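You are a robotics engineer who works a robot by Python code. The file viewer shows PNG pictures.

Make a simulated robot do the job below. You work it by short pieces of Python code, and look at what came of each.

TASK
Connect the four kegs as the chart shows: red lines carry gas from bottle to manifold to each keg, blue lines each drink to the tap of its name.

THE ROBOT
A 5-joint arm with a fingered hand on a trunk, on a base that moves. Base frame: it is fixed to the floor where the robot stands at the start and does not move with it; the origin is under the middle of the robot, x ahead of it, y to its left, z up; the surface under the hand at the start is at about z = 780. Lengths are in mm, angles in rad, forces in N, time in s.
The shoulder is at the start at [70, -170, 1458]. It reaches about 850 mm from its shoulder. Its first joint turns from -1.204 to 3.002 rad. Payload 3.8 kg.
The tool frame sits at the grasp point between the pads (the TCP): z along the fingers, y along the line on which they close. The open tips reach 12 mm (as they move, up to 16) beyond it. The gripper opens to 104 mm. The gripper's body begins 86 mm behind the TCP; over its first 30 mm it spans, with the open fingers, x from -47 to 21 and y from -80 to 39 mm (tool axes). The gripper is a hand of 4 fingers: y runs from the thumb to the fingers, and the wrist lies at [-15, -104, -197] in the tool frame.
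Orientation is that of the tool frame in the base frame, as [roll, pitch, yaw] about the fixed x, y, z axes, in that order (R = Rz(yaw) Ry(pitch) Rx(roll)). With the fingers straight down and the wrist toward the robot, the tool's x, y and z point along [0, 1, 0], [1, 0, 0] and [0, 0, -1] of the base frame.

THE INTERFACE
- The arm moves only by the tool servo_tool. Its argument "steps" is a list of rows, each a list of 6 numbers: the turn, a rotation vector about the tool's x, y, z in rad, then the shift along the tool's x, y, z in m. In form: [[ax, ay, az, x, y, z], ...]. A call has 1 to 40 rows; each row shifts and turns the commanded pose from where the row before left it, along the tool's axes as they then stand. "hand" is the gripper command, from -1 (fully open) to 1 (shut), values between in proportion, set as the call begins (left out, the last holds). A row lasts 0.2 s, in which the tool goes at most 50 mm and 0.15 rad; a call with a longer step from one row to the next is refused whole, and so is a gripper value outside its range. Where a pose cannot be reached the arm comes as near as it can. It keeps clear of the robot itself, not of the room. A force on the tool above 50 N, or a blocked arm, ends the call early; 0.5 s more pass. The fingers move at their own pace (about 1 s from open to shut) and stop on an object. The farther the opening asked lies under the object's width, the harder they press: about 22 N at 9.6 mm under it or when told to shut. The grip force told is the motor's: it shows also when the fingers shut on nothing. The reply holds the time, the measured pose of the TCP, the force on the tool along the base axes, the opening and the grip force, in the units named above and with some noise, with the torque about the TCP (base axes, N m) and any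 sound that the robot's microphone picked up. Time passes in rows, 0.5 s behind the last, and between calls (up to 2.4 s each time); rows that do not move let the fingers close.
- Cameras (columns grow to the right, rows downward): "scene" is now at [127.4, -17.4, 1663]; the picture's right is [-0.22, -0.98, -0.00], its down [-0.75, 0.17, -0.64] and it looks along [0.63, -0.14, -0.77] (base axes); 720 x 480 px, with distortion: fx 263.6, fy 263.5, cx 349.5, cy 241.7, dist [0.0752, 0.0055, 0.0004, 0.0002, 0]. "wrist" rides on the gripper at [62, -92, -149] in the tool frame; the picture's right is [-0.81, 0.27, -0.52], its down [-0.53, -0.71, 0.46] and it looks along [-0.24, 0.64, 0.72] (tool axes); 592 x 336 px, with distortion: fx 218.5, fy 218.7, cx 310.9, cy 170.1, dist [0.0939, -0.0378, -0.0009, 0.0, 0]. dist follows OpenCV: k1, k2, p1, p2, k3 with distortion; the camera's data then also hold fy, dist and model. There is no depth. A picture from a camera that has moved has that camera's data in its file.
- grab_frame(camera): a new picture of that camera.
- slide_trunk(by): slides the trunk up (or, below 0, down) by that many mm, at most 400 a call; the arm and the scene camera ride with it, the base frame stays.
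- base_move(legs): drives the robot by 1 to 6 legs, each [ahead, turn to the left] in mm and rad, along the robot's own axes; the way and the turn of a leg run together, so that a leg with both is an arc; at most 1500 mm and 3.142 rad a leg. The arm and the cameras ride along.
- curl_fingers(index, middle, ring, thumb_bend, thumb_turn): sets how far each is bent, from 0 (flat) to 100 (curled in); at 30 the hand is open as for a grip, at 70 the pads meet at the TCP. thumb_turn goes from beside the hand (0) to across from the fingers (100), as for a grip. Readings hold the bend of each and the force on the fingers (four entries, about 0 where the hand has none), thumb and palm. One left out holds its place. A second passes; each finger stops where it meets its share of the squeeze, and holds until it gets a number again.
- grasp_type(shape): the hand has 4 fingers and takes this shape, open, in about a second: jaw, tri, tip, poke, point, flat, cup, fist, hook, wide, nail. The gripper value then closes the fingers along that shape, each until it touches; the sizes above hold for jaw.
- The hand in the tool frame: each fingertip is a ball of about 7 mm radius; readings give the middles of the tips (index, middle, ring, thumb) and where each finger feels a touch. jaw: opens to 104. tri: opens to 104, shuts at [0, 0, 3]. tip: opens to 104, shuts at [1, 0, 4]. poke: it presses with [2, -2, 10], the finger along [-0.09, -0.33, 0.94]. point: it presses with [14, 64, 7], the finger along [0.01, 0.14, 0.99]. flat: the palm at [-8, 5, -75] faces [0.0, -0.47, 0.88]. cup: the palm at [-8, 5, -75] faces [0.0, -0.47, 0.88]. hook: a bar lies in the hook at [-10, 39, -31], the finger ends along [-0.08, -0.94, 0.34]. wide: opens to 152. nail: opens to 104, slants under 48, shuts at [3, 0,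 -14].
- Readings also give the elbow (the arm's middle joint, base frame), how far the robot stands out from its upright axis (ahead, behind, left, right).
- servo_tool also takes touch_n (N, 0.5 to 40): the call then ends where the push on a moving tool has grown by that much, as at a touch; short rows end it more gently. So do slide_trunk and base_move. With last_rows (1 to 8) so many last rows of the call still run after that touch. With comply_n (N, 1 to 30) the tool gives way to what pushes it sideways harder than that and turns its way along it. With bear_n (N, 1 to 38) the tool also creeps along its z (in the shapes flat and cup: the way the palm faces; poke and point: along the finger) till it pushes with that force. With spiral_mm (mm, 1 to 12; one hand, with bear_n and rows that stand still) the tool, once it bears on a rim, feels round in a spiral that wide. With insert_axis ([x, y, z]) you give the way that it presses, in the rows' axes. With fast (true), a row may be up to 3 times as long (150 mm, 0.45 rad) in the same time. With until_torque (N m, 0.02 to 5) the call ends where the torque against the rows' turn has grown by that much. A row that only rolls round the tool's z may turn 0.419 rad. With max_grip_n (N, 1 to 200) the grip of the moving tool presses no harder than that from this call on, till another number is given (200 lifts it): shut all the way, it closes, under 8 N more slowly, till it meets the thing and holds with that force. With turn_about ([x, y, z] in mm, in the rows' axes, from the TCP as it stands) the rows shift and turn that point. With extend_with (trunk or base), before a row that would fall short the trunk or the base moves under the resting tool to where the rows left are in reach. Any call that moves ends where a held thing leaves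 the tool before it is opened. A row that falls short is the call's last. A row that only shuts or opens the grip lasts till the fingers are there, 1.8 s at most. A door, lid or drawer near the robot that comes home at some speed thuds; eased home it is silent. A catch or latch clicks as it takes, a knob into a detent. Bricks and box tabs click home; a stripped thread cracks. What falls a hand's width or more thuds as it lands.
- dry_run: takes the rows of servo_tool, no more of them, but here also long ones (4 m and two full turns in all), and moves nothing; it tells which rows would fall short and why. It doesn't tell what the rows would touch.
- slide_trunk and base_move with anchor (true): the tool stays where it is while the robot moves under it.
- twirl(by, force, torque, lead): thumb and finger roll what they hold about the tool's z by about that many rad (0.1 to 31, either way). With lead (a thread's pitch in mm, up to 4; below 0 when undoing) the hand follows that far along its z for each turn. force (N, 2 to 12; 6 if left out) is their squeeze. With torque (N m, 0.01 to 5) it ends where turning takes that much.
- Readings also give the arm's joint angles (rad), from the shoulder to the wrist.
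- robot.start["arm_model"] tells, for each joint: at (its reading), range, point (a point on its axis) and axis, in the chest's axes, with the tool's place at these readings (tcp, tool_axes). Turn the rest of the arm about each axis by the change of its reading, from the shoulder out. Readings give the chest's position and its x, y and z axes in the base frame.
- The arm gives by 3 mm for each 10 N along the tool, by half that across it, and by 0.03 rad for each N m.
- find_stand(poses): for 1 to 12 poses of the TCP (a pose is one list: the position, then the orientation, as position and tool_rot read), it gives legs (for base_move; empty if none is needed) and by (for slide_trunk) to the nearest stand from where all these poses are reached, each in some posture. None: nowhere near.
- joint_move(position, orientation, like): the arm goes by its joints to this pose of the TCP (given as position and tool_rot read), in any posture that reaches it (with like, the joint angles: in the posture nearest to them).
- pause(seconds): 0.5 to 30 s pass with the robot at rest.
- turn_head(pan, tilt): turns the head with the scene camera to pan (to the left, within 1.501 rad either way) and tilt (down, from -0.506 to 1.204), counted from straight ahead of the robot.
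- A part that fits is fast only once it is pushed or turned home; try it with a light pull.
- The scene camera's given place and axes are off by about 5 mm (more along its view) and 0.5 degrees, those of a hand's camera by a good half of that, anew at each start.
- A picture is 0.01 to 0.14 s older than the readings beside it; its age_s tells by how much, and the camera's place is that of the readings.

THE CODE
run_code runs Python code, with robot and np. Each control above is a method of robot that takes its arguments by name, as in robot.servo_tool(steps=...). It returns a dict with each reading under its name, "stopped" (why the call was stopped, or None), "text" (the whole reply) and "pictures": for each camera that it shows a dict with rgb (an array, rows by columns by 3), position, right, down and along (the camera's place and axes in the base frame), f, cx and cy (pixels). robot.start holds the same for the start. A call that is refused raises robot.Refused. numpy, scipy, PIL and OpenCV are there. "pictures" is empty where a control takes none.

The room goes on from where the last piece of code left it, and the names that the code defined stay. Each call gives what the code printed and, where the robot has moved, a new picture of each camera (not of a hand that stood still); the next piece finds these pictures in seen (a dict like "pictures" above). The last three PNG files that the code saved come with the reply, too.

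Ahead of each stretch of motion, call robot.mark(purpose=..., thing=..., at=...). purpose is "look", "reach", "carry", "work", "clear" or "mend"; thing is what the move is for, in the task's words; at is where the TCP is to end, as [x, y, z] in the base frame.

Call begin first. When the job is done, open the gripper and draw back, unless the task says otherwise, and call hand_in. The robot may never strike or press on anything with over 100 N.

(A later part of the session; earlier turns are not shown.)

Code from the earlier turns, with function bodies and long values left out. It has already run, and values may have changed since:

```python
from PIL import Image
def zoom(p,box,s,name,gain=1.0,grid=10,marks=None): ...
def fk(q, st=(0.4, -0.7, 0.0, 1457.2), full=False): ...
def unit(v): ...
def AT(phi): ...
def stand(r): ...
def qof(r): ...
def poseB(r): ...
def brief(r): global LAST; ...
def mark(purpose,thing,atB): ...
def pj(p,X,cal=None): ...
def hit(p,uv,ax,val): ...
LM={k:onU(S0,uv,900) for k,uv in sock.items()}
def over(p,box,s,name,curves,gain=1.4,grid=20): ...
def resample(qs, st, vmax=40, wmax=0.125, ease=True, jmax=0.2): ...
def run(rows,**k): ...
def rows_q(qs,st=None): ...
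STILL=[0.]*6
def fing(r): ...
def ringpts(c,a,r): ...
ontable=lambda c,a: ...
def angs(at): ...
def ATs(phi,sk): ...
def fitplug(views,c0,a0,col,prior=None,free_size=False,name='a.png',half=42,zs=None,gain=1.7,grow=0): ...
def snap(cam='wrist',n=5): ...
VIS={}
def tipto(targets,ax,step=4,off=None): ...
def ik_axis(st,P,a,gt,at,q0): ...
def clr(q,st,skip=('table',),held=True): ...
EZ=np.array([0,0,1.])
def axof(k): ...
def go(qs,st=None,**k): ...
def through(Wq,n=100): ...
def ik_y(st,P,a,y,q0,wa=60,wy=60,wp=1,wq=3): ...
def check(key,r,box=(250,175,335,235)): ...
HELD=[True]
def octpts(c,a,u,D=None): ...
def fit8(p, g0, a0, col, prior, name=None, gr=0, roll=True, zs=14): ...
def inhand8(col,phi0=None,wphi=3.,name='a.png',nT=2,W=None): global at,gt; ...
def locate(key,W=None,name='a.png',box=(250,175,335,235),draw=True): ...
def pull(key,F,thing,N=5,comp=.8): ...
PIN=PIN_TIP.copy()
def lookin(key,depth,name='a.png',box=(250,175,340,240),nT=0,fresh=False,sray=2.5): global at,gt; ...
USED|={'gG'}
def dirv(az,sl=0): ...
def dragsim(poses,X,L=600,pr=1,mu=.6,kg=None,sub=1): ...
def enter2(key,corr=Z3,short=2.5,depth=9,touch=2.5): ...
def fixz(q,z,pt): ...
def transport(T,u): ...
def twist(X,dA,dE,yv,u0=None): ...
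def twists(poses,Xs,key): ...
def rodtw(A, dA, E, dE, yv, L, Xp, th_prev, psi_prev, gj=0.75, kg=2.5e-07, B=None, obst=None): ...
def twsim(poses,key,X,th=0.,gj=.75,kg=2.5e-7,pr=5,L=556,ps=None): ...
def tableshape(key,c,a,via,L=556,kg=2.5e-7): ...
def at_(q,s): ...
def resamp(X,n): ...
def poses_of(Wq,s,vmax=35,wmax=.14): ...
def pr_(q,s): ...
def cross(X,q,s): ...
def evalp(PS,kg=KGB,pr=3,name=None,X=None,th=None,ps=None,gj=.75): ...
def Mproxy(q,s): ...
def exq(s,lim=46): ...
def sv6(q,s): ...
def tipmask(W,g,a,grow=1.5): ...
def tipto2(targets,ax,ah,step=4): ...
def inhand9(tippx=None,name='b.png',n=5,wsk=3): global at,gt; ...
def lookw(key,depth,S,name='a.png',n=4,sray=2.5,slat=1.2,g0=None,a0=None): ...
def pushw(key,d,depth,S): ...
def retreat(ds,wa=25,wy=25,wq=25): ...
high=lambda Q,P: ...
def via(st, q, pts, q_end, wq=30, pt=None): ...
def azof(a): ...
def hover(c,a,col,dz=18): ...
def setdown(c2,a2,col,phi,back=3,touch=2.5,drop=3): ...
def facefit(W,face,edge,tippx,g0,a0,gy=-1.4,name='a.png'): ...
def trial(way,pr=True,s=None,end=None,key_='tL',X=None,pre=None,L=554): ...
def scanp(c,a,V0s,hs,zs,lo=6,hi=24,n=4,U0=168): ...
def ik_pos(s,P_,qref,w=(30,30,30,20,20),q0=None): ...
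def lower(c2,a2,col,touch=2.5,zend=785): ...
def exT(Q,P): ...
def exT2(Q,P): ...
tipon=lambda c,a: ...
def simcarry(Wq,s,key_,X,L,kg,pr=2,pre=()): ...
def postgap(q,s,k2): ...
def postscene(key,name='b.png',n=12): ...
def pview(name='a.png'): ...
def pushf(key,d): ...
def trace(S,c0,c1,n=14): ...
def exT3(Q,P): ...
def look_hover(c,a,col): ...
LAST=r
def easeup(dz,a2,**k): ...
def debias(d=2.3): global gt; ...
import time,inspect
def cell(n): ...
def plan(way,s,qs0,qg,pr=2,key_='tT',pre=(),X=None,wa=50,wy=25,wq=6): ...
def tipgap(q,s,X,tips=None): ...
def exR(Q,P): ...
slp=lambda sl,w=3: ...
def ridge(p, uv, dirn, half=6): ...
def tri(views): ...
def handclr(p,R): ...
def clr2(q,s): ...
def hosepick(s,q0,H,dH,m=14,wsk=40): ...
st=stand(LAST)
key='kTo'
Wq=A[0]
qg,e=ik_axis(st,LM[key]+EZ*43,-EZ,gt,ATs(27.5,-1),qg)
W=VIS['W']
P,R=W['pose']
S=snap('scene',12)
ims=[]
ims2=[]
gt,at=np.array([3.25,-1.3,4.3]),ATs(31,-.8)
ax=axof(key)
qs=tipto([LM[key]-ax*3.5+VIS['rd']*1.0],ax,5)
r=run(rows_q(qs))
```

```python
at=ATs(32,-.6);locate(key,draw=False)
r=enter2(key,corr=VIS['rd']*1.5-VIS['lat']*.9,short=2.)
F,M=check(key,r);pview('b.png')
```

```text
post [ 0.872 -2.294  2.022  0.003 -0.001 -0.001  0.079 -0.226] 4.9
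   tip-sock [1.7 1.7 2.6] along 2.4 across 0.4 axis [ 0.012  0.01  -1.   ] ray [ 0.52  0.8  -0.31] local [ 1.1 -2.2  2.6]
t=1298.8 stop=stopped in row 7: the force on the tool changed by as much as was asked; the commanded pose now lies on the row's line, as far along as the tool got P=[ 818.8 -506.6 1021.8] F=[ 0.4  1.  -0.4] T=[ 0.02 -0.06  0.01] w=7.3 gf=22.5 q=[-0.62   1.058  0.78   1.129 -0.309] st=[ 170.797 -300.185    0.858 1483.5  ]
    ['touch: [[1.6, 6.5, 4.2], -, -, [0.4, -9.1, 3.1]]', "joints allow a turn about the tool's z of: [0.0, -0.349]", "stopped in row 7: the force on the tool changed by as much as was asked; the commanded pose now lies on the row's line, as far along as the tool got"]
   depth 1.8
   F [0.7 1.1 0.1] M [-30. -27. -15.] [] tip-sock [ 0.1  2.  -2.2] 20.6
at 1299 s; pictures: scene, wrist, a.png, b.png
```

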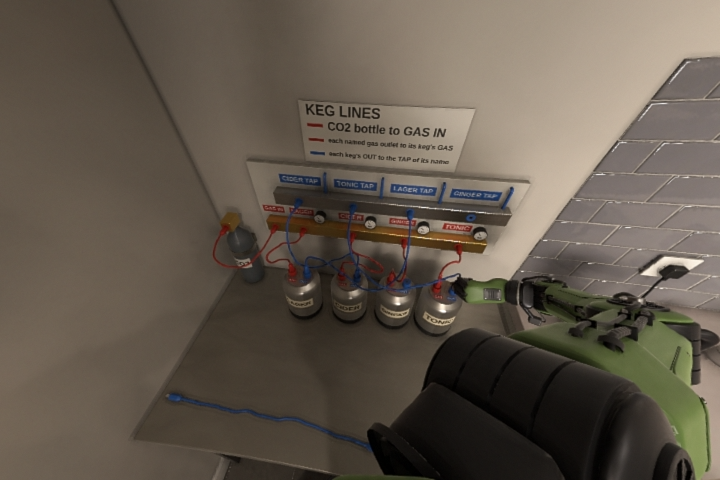

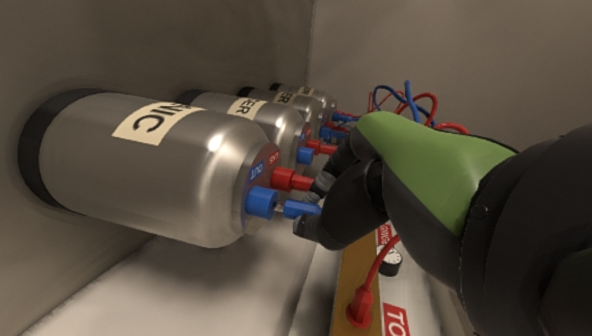

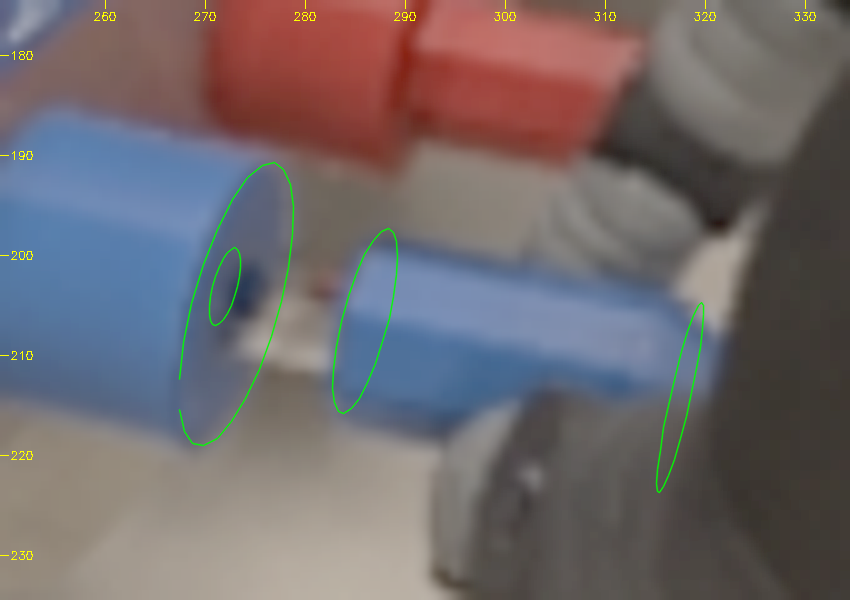

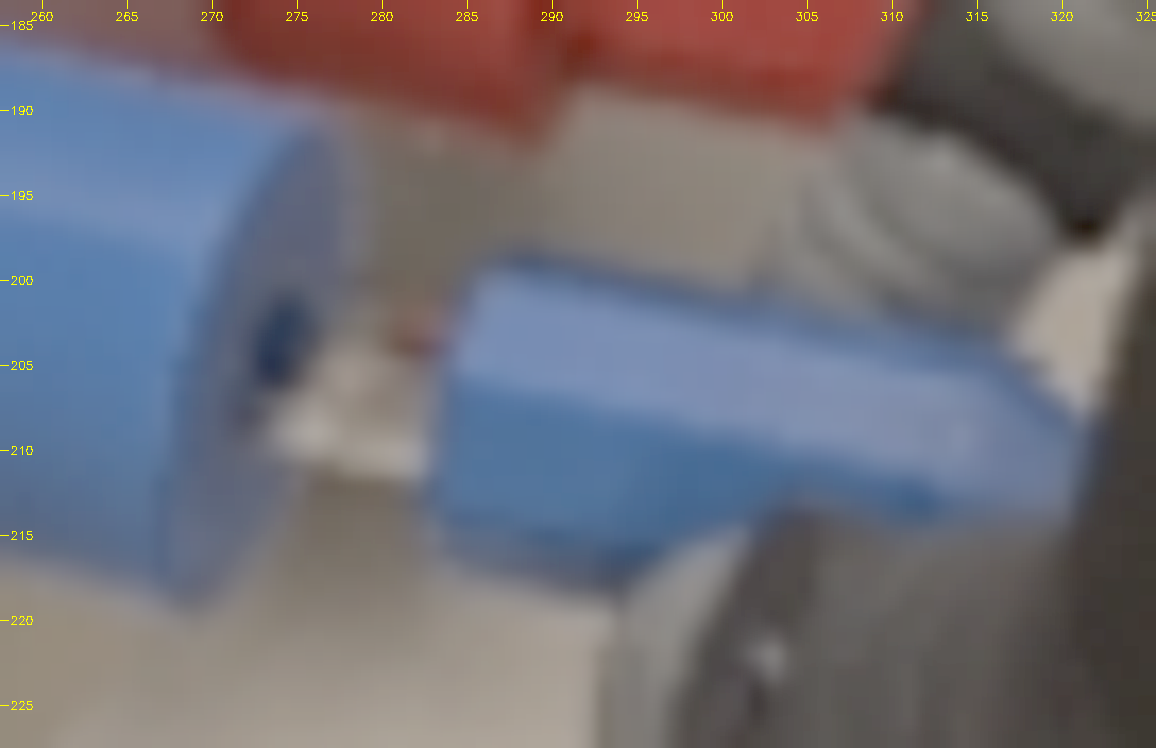

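```python
lookin(key,2.2)
```

```text
in hand [ 3.4 -1.4  5. ] phi 32.0 skew -4.0 tip-sock [ 1.7  1.3 -2.6] lean [-0.7  1.3 -0. ] along 0.7 across -1.3 cost 24.9
at 1299 s; pictures: a.png
```

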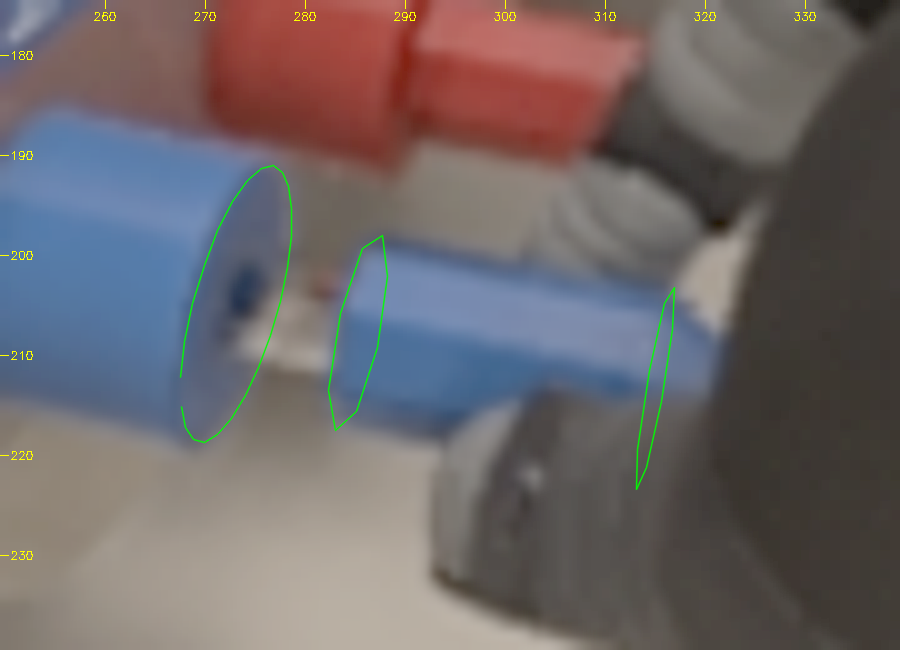

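```python
gt,at=np.array([3.5,-1.5,4.6]),ATs(31.5,-3)
yv=poseB(LAST)[1][:,1]*[1,1,0]
F,M,sn=pushf(key,-EZ*4.8+VIS['lat']*1.2+VIS['rd']*.2);lookin(key,4.5,name='b.png')
```

```text
cmd [ 1.1 -0.5 -4.8] F [0.  1.2 2.6] M [  3. -37.  -2.] [] [0.9, 10.6, 3.9] [-0.6, -14.0, 3.9] 21.2 None []
   in hand [ 2.7 -2.   3. ] phi 33.9 skew -1.8 tip-sock [ 1.7  1.3 -6. ] lean [-0.9 -0.  -0. ] along -0.5 across -0.7 cost 26.9
at 1301 s; pictures: scene, wrist, a.png, b.png
```

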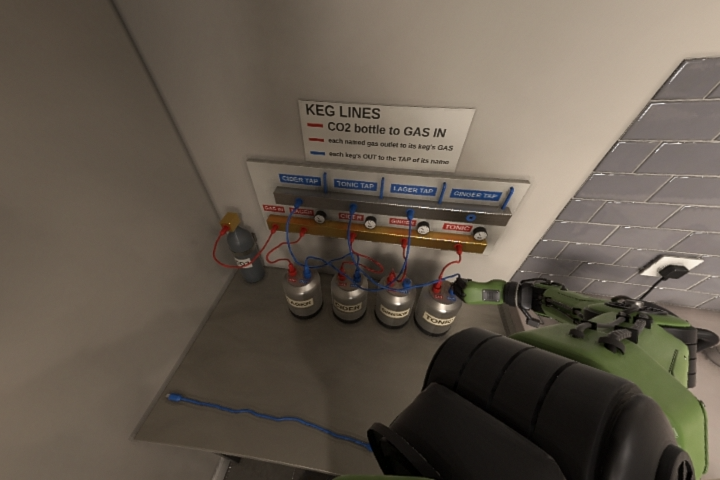

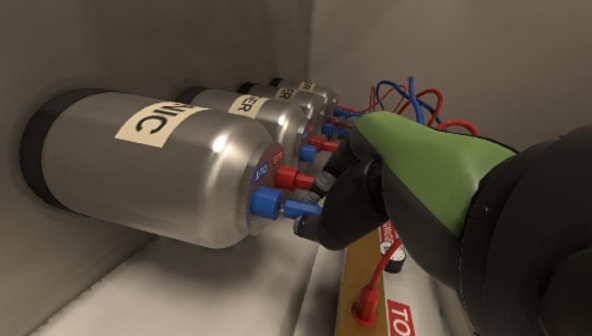

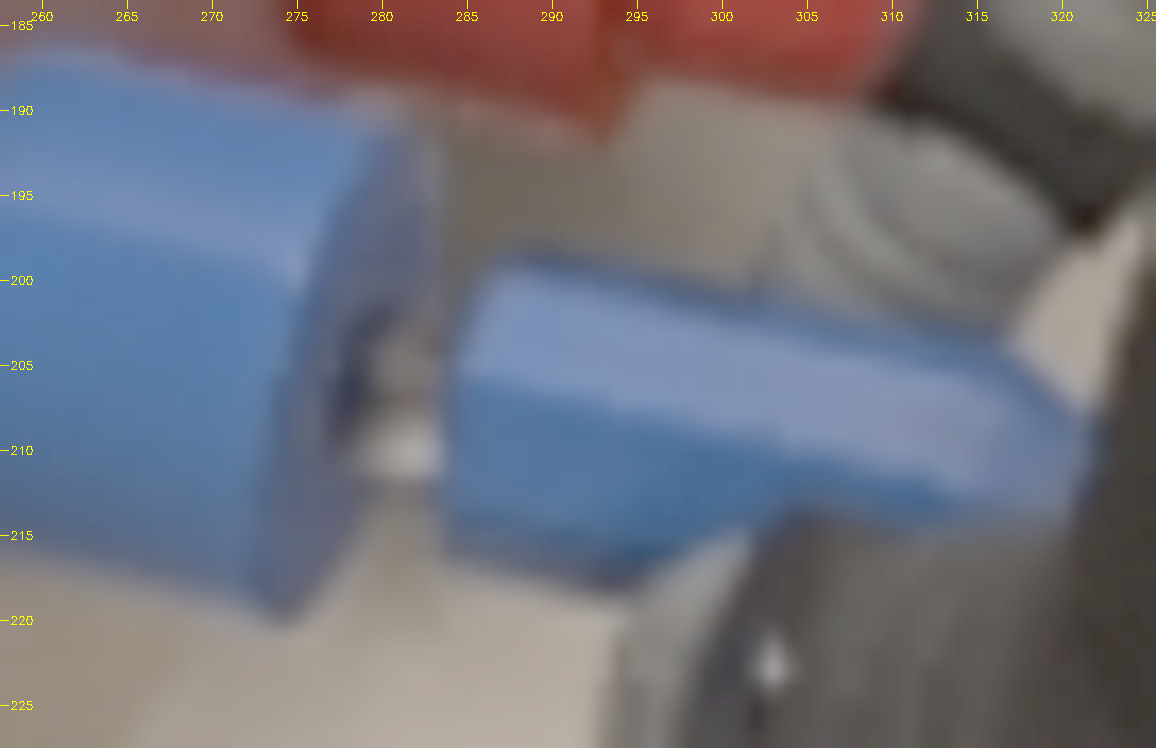

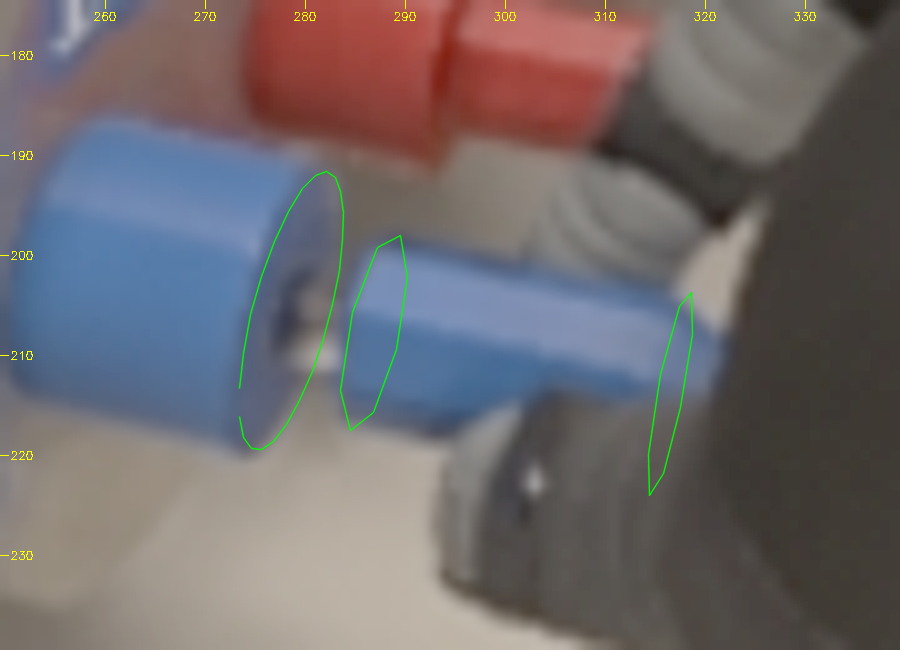

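```python
F,M,sn=pushf(key,-EZ*6.5+VIS['lat']*.9+VIS['rd']*.5)
if not sn: lookin(key,8,name='b.png')
```

```text
cmd [ 1.  -0.1 -6.5] F [-0.7  1.7 12.1] M [ 59. -12.   9.] [] [0.9, 10.6, 3.9] [-1.4, -13.3, 3.5] 22.0 None []
   in hand [ 1.2 -1.2  3.1] phi 28.3 skew -4.8 tip-sock [ 0.5 -0.1 -8.4] lean [ 0.6  1.7 -0. ] along 1.7 across -0.5 cost 17.3
at 1303 s; pictures: scene, wrist, a.png, b.png
```

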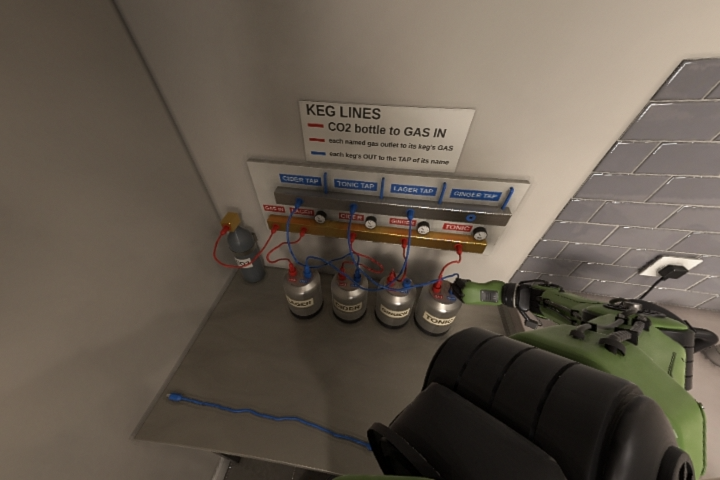

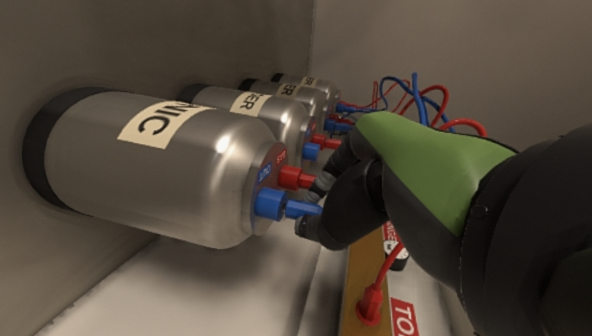

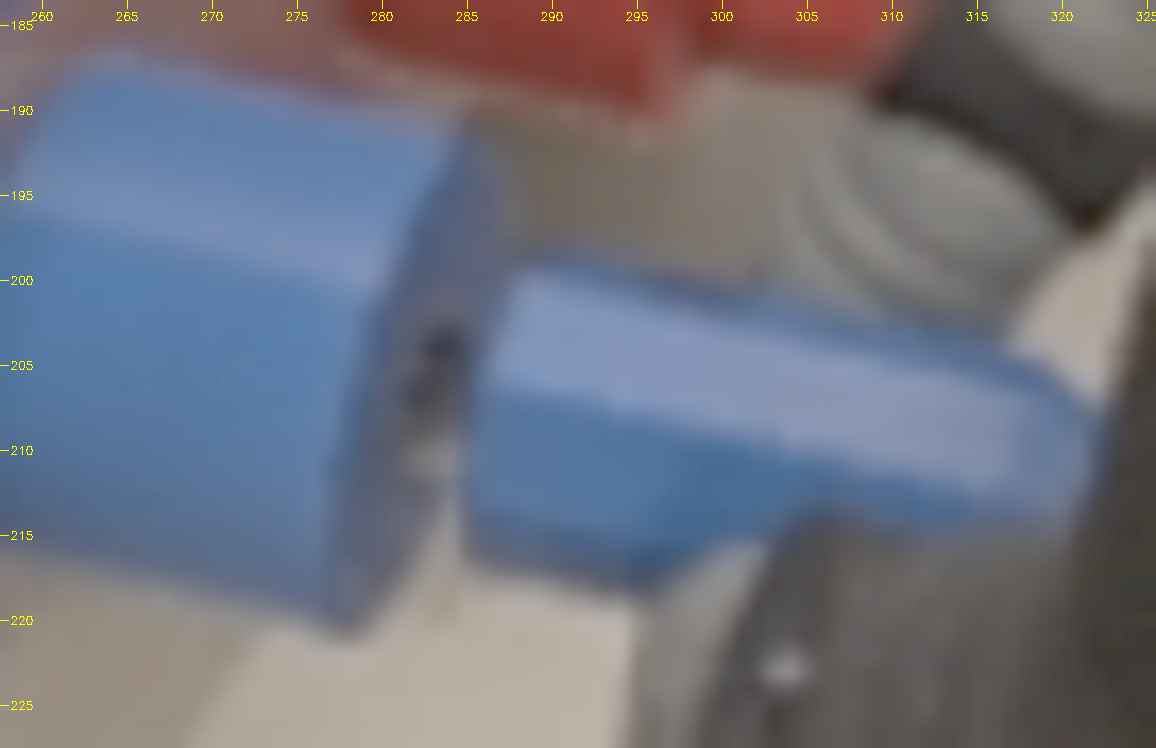

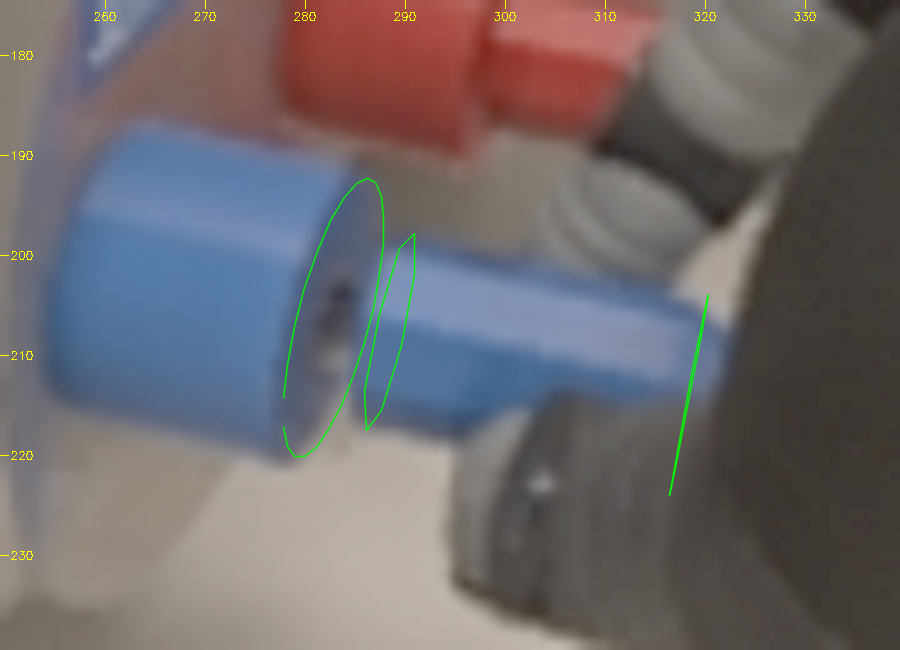

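```python
F,M,sn=pushf(key,-EZ*4.5+VIS['lat']*.3-VIS['rd']*.2)
if not sn: lookin(key,9,name='b.png')
```

```text
cmd [ 0.1 -0.3 -4.5] F [-0.5  1.  13.1] M [ 52. -18.  -6.] ['heard: snap'] [0.9, 10.6, 3.9] [0.1, -13.0, 2.6] 21.7 None []
at 1305 s; pictures: scene, wrist, a.png
```

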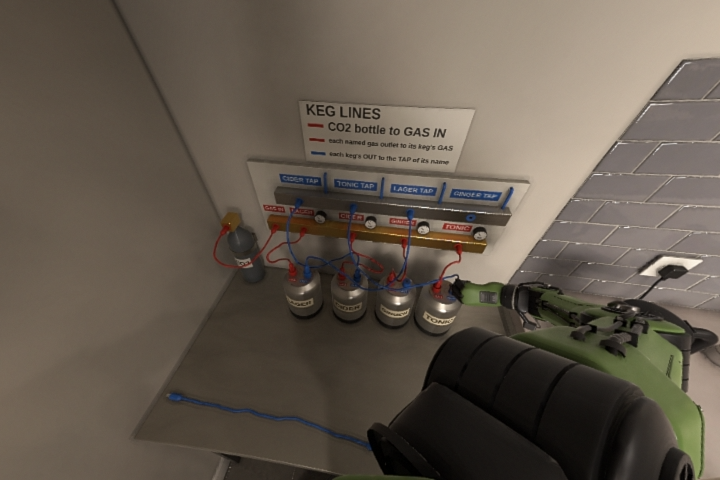

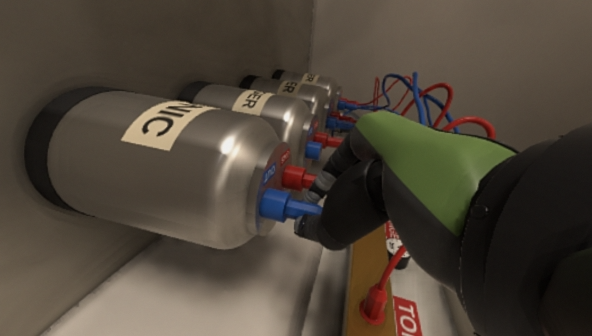

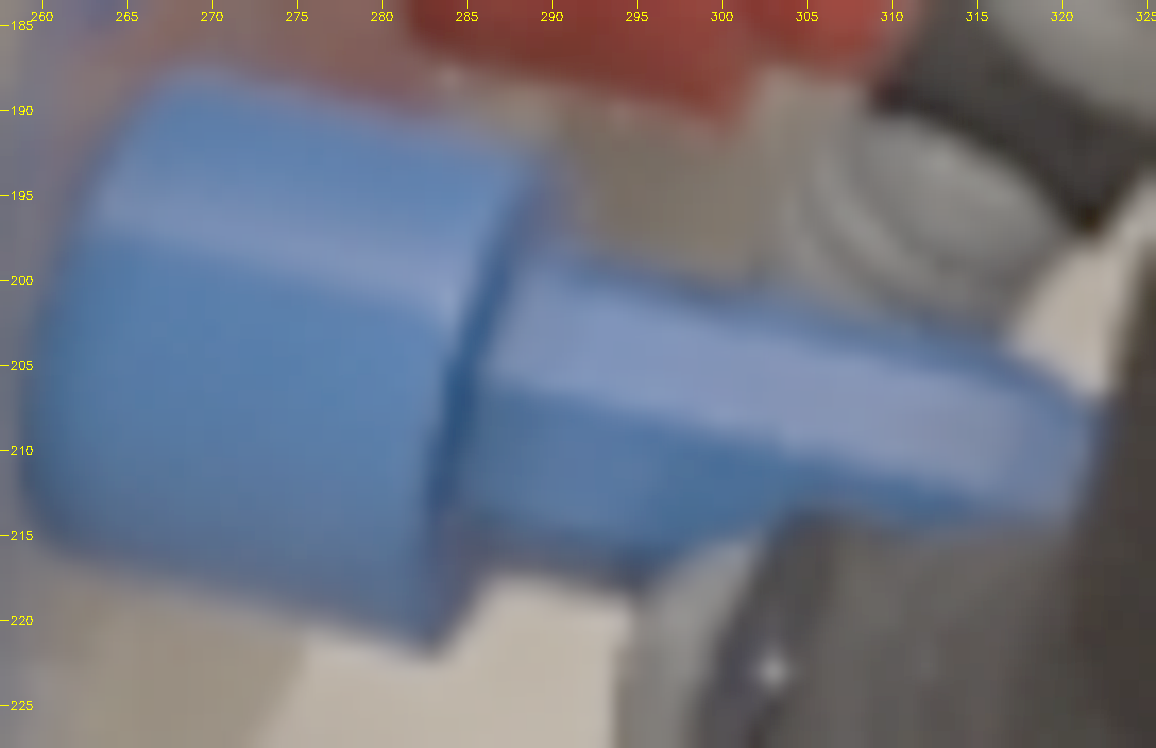

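```python
ok=pull(key,F,'the blue plug in the TONIC keg OUT post',N=4.5,comp=.62);print(ok,qof(LAST))
```

```text
pull [ 1.6  0.2 -9. ] moved [ 2.1 -1.   4.7] [] 19.7
True [-0.609  1.042  0.784  1.1   -0.311]
at 1306 s; pictures: scene, wrist, a.png
```

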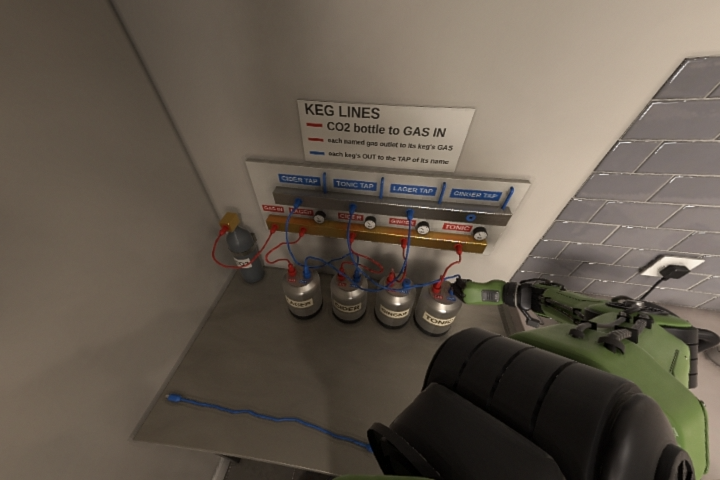

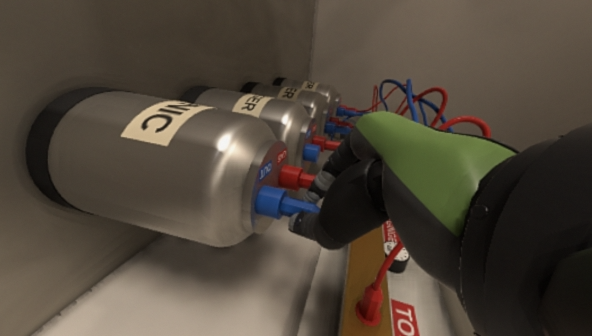

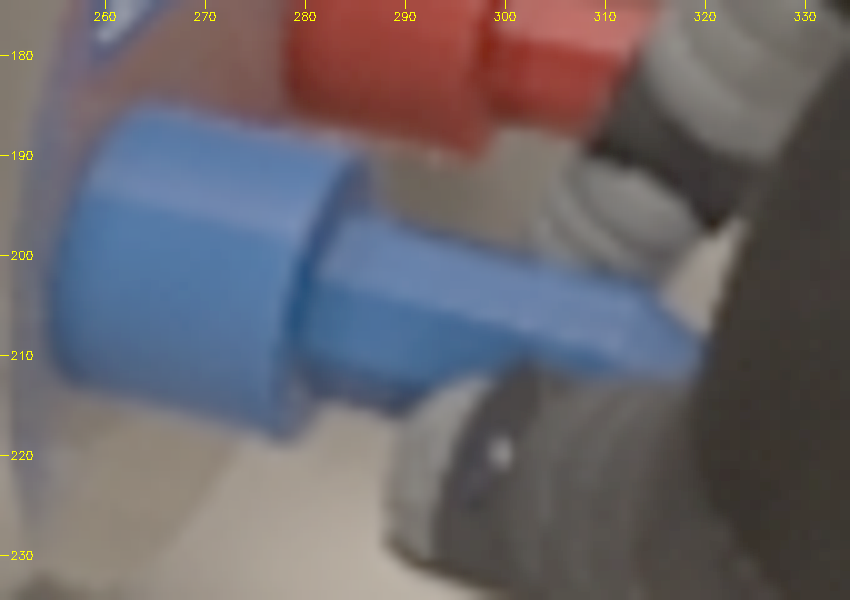

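```python
USED.add('kTo')
st=stand(LAST);q0=qof(LAST);p_,R=fk(q0,st);gt,at=PIN.copy(),AT(31);p0=p_+R@PIN;away=unit(-R[:,2]*[1,1,0])
W1_=ik_y(st,p0+away*14-EZ*1,R@at,R[:,1],q0,wa=30,wy=100,wq=10);W2_=ik_y(st,p0+away*38+[-14,0,0],R@at,R[:,1],W1_,wa=15,wy=60,wq=10);W3_=ik_y(st,p0+away*45+[-80,0,-10],R@at,R[:,1],W2_,wa=8,wy=30,wq=10)
qs=resample(through([q0,W1_,W2_,W3_]),st,vmax=20,wmax=.08)
for q in qs: p,R=fk(q,st);print(q.round(2),p.round(),(R@at).round(2),R[:,1].round(2),clr(q,st)[:2])
assert qs[:,3].max()<1.42
mark('clear','blue TONIC line at the TONIC keg',fk(qs[-1],st)[0])
r=run([STILL]*2+rows_q(qs),hand=.42);HELD[0]=False
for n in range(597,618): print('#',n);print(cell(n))
```

```text
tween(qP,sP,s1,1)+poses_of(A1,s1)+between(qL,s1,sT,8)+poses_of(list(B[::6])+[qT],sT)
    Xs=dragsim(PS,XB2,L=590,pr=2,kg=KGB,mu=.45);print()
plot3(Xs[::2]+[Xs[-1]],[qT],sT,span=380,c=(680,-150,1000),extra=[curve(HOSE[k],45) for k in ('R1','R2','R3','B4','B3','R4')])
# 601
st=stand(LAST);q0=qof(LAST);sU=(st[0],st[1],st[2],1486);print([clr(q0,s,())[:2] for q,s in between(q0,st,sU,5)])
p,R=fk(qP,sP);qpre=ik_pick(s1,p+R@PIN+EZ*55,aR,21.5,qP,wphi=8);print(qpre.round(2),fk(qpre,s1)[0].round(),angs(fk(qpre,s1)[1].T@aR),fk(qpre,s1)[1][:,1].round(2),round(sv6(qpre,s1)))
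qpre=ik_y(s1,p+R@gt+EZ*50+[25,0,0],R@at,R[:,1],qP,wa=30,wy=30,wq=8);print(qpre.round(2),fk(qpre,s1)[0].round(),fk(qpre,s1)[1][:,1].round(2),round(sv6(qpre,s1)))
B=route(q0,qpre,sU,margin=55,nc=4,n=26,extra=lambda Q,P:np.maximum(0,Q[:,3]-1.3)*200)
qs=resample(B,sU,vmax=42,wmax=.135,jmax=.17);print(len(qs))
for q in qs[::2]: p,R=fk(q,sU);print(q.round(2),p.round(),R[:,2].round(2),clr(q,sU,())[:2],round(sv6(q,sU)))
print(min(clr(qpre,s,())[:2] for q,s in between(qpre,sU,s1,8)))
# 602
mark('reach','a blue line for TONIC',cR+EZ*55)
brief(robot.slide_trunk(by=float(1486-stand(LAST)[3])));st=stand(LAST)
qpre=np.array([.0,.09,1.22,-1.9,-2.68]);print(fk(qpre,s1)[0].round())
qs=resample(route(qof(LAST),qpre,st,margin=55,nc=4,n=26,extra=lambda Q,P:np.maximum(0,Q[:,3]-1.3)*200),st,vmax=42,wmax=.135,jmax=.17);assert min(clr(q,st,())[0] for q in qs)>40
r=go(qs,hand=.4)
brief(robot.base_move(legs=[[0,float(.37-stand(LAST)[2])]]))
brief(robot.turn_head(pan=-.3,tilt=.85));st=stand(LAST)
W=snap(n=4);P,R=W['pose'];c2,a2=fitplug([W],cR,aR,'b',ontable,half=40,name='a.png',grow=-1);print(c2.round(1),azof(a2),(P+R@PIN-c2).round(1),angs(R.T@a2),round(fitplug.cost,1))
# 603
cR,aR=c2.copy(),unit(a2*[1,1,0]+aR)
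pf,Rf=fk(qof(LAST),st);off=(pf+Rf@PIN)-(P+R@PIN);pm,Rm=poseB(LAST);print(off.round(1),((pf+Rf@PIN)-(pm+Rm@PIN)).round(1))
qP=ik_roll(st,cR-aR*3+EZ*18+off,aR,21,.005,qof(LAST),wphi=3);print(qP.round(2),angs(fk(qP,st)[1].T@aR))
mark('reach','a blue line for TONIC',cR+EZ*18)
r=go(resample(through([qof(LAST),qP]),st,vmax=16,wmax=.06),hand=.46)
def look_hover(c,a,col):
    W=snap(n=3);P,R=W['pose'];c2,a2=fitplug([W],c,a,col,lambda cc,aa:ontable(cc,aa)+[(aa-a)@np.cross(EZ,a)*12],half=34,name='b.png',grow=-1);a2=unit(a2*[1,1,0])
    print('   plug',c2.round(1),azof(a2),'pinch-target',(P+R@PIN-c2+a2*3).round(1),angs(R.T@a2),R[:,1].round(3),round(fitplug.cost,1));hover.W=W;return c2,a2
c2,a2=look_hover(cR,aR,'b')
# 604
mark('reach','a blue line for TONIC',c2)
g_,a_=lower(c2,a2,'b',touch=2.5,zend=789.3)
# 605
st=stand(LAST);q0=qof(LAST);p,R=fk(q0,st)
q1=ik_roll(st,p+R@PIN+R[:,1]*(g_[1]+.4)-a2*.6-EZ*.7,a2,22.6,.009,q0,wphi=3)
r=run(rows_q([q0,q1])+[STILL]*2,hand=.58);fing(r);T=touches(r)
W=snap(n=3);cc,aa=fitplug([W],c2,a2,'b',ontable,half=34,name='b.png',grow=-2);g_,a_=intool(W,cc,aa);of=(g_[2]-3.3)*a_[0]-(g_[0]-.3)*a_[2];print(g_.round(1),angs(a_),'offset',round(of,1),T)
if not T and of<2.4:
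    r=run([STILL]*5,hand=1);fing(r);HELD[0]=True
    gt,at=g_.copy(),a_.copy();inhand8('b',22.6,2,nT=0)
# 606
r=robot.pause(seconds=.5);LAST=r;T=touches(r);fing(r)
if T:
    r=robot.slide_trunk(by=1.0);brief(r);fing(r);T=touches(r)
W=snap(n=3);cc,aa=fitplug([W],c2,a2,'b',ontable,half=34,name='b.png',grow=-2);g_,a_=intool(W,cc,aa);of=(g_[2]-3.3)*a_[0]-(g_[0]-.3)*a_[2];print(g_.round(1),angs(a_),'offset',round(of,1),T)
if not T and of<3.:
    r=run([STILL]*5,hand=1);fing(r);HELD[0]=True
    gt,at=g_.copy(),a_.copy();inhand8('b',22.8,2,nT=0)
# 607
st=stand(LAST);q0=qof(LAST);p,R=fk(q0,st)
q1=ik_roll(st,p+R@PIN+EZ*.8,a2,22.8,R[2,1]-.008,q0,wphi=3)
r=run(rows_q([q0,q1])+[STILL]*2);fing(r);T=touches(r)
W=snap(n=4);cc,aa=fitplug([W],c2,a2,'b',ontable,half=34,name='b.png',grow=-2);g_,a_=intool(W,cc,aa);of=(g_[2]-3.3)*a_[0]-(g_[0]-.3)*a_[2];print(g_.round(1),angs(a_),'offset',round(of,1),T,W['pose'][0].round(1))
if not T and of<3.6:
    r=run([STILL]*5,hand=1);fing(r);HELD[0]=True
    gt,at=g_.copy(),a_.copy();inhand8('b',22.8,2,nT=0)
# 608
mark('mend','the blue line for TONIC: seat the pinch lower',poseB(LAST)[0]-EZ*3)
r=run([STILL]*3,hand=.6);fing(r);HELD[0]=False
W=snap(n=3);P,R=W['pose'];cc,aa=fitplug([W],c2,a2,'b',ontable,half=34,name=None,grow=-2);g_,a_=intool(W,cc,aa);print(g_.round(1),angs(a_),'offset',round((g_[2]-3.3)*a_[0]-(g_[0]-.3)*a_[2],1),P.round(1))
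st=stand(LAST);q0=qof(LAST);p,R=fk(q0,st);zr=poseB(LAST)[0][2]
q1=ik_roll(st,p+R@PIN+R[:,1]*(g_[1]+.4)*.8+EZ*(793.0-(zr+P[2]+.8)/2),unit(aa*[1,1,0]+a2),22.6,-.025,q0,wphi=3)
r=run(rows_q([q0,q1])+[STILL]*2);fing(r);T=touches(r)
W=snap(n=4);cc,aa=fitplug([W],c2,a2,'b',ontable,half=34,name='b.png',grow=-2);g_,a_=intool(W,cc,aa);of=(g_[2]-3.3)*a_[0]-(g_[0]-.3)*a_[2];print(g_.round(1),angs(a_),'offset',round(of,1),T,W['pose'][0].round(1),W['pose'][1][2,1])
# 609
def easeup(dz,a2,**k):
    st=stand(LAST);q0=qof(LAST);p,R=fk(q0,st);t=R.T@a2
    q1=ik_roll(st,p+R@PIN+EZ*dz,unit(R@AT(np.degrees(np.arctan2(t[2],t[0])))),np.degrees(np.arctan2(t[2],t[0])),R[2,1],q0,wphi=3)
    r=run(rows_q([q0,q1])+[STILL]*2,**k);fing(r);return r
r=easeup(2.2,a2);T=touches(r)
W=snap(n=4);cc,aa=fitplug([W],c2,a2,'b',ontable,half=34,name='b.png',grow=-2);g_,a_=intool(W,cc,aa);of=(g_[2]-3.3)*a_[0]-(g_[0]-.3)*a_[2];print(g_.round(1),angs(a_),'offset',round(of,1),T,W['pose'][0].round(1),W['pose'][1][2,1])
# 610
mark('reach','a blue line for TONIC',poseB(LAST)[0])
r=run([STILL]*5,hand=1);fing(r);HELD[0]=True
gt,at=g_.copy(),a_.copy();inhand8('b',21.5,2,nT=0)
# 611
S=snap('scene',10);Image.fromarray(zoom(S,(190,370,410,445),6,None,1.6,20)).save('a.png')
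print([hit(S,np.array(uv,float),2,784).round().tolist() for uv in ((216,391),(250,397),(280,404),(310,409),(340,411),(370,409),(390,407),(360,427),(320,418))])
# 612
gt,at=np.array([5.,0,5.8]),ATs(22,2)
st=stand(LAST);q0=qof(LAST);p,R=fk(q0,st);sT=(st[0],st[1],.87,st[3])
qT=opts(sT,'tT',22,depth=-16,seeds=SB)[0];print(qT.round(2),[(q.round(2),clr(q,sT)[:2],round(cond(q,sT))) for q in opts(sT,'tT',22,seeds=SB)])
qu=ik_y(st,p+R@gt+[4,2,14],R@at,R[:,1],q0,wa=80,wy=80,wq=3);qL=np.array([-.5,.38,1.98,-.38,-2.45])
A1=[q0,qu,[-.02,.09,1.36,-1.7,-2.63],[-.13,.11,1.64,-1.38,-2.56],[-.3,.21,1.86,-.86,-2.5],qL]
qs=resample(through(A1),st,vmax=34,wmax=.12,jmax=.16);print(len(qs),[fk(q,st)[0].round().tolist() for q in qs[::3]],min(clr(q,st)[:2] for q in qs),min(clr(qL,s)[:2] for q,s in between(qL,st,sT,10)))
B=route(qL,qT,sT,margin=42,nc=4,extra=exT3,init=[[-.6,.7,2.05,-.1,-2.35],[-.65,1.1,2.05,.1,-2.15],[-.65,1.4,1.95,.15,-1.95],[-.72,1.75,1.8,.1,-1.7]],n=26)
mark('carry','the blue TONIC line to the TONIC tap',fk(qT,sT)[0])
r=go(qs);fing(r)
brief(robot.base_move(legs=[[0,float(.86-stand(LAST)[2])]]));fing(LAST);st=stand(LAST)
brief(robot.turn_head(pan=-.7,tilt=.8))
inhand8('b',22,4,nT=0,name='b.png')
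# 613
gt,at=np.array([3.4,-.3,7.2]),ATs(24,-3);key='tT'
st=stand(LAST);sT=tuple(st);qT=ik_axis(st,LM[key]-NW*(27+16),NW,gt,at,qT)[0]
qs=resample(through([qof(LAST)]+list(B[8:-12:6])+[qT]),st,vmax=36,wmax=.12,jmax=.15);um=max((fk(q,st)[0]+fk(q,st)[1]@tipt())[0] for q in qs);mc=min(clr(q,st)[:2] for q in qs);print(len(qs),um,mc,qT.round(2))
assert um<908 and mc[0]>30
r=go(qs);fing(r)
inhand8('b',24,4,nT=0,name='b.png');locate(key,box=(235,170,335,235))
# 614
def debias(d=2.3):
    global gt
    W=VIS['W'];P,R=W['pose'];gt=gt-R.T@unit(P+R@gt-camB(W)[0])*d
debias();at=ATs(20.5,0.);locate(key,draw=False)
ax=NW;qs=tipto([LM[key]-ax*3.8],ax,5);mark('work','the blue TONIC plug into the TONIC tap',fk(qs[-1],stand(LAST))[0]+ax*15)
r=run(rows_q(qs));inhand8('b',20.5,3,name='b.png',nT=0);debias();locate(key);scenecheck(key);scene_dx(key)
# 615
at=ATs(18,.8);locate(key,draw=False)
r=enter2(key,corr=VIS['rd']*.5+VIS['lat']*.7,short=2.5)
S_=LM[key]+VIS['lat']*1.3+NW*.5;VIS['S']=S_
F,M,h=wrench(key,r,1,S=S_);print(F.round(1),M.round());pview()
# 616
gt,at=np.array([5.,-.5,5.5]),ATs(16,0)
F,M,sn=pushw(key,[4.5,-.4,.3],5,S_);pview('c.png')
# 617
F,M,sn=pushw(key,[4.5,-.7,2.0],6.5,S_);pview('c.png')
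at 1310 s; pictures: scene, wrist
```

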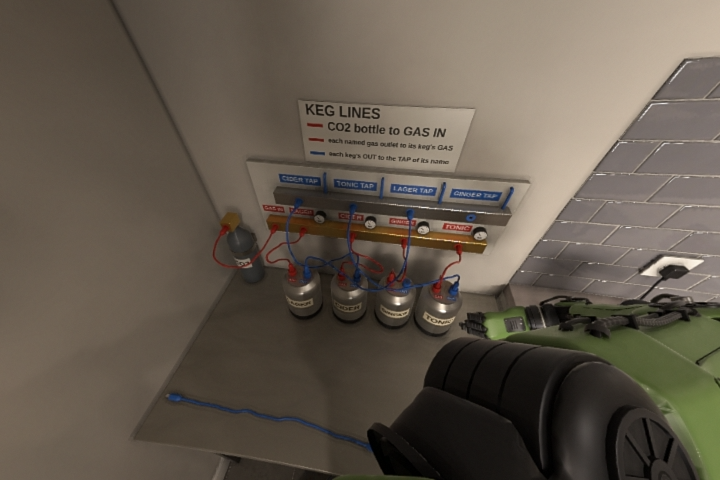

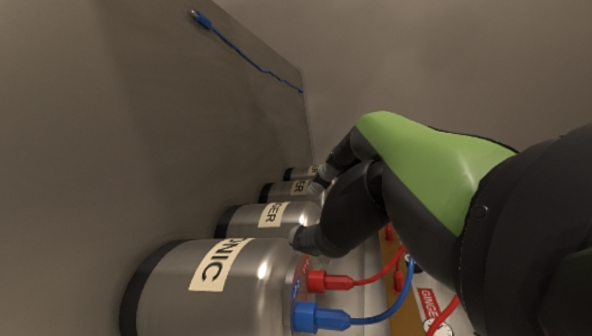

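```python
brief(LAST);W=snap(n=5);S=snap('scene',8)
c0=hit(W,[201,19],2,788);print(c0.round(1))
cR,aR=fitplug([W],c0,dirv(-97),'b',ontable,half=20,name='b.png',grow=-1);print(cR.round(1),azof(aR),fitplug.cost)
zoom(S,(280,190,490,330),6,'a.png',1.7,10)
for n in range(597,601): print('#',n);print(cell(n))
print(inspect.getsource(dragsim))
```

```text
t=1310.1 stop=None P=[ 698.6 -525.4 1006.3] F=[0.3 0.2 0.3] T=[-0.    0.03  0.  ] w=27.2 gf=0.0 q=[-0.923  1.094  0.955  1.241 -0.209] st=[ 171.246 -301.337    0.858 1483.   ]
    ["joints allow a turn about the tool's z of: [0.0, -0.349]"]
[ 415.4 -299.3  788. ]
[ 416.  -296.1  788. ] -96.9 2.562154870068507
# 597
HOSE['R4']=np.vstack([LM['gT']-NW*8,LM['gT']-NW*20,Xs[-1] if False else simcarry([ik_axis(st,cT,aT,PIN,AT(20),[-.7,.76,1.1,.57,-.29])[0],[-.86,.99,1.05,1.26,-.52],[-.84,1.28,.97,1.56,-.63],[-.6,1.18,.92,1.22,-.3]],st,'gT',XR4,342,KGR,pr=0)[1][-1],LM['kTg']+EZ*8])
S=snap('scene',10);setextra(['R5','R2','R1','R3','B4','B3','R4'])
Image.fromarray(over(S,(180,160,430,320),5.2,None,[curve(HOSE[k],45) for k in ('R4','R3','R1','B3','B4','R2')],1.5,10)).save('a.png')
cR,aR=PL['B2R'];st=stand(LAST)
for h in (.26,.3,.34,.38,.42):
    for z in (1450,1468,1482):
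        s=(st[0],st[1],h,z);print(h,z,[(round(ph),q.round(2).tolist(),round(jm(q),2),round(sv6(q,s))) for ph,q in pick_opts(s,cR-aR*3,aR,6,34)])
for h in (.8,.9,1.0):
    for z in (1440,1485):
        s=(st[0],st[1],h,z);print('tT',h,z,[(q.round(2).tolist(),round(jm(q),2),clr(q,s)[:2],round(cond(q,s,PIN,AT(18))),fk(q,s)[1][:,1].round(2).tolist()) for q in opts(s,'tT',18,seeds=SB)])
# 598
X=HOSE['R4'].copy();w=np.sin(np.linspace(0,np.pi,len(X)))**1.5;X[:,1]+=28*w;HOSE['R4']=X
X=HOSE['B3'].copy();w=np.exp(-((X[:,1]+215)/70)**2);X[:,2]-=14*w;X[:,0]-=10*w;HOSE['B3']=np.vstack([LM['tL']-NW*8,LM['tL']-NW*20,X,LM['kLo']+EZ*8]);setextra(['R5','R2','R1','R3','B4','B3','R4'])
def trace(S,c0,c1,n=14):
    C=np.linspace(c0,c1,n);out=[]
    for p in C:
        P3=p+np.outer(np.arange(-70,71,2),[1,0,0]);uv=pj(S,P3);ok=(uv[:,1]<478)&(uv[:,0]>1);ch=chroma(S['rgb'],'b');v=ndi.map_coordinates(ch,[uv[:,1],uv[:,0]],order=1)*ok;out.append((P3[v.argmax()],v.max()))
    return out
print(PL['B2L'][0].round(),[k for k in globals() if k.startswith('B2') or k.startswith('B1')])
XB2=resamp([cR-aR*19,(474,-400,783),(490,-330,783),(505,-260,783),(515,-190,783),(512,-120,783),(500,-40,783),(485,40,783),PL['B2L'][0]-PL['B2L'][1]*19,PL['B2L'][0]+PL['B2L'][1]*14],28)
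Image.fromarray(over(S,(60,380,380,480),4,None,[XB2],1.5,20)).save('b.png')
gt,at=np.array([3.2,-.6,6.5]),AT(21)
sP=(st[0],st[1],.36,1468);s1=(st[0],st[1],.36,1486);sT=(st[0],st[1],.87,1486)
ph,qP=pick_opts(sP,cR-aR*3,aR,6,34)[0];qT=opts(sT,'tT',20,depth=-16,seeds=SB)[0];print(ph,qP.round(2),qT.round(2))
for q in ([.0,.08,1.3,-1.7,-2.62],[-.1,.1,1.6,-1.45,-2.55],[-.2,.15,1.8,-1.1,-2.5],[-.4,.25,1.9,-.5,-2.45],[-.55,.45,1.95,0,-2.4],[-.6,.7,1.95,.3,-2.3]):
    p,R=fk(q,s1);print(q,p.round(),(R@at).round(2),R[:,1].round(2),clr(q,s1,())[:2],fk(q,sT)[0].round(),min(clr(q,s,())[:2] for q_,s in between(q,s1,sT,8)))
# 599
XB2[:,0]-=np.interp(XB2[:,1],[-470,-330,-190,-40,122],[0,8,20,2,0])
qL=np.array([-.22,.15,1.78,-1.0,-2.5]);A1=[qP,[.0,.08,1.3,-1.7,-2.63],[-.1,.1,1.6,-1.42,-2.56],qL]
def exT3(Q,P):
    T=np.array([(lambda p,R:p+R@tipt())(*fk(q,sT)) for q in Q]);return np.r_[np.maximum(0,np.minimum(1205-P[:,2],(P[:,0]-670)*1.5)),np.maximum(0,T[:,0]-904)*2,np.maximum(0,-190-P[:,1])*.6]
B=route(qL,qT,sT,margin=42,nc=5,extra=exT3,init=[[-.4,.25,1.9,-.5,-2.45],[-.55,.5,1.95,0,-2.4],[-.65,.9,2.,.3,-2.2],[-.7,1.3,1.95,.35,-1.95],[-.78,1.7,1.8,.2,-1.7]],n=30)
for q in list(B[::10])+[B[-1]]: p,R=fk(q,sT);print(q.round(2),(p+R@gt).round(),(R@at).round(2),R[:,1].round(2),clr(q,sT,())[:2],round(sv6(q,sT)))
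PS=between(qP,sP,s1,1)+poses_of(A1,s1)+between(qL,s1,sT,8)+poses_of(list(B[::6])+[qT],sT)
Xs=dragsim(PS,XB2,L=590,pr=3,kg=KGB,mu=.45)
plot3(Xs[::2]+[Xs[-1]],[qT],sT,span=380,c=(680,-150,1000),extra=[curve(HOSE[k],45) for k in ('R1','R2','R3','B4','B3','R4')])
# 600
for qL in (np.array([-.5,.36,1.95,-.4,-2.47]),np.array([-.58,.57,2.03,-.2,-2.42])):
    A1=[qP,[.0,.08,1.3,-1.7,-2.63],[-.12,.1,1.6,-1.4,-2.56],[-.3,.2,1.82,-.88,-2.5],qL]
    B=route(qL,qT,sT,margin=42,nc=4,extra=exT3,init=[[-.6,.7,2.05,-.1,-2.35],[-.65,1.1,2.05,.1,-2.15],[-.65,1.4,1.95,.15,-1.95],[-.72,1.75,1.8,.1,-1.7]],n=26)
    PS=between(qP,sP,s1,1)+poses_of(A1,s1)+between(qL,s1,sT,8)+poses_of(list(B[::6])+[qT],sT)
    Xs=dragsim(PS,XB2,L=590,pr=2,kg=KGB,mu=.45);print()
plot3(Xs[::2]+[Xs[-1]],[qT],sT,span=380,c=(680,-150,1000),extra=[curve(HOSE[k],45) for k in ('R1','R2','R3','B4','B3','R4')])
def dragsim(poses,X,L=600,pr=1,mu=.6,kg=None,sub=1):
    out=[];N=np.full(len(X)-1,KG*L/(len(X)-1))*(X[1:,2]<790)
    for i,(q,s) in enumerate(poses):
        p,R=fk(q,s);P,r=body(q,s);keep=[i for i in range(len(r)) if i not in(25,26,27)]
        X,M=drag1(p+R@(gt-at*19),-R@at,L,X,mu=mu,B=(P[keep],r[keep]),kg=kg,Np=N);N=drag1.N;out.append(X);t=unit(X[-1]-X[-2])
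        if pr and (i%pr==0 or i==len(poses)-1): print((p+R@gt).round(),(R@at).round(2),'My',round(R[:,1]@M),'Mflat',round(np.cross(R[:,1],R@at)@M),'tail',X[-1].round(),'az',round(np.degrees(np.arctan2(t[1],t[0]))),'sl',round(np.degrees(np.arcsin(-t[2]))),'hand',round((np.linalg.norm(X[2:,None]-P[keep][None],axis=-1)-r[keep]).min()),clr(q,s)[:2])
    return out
at 1310 s; pictures: b.png, a.png
```

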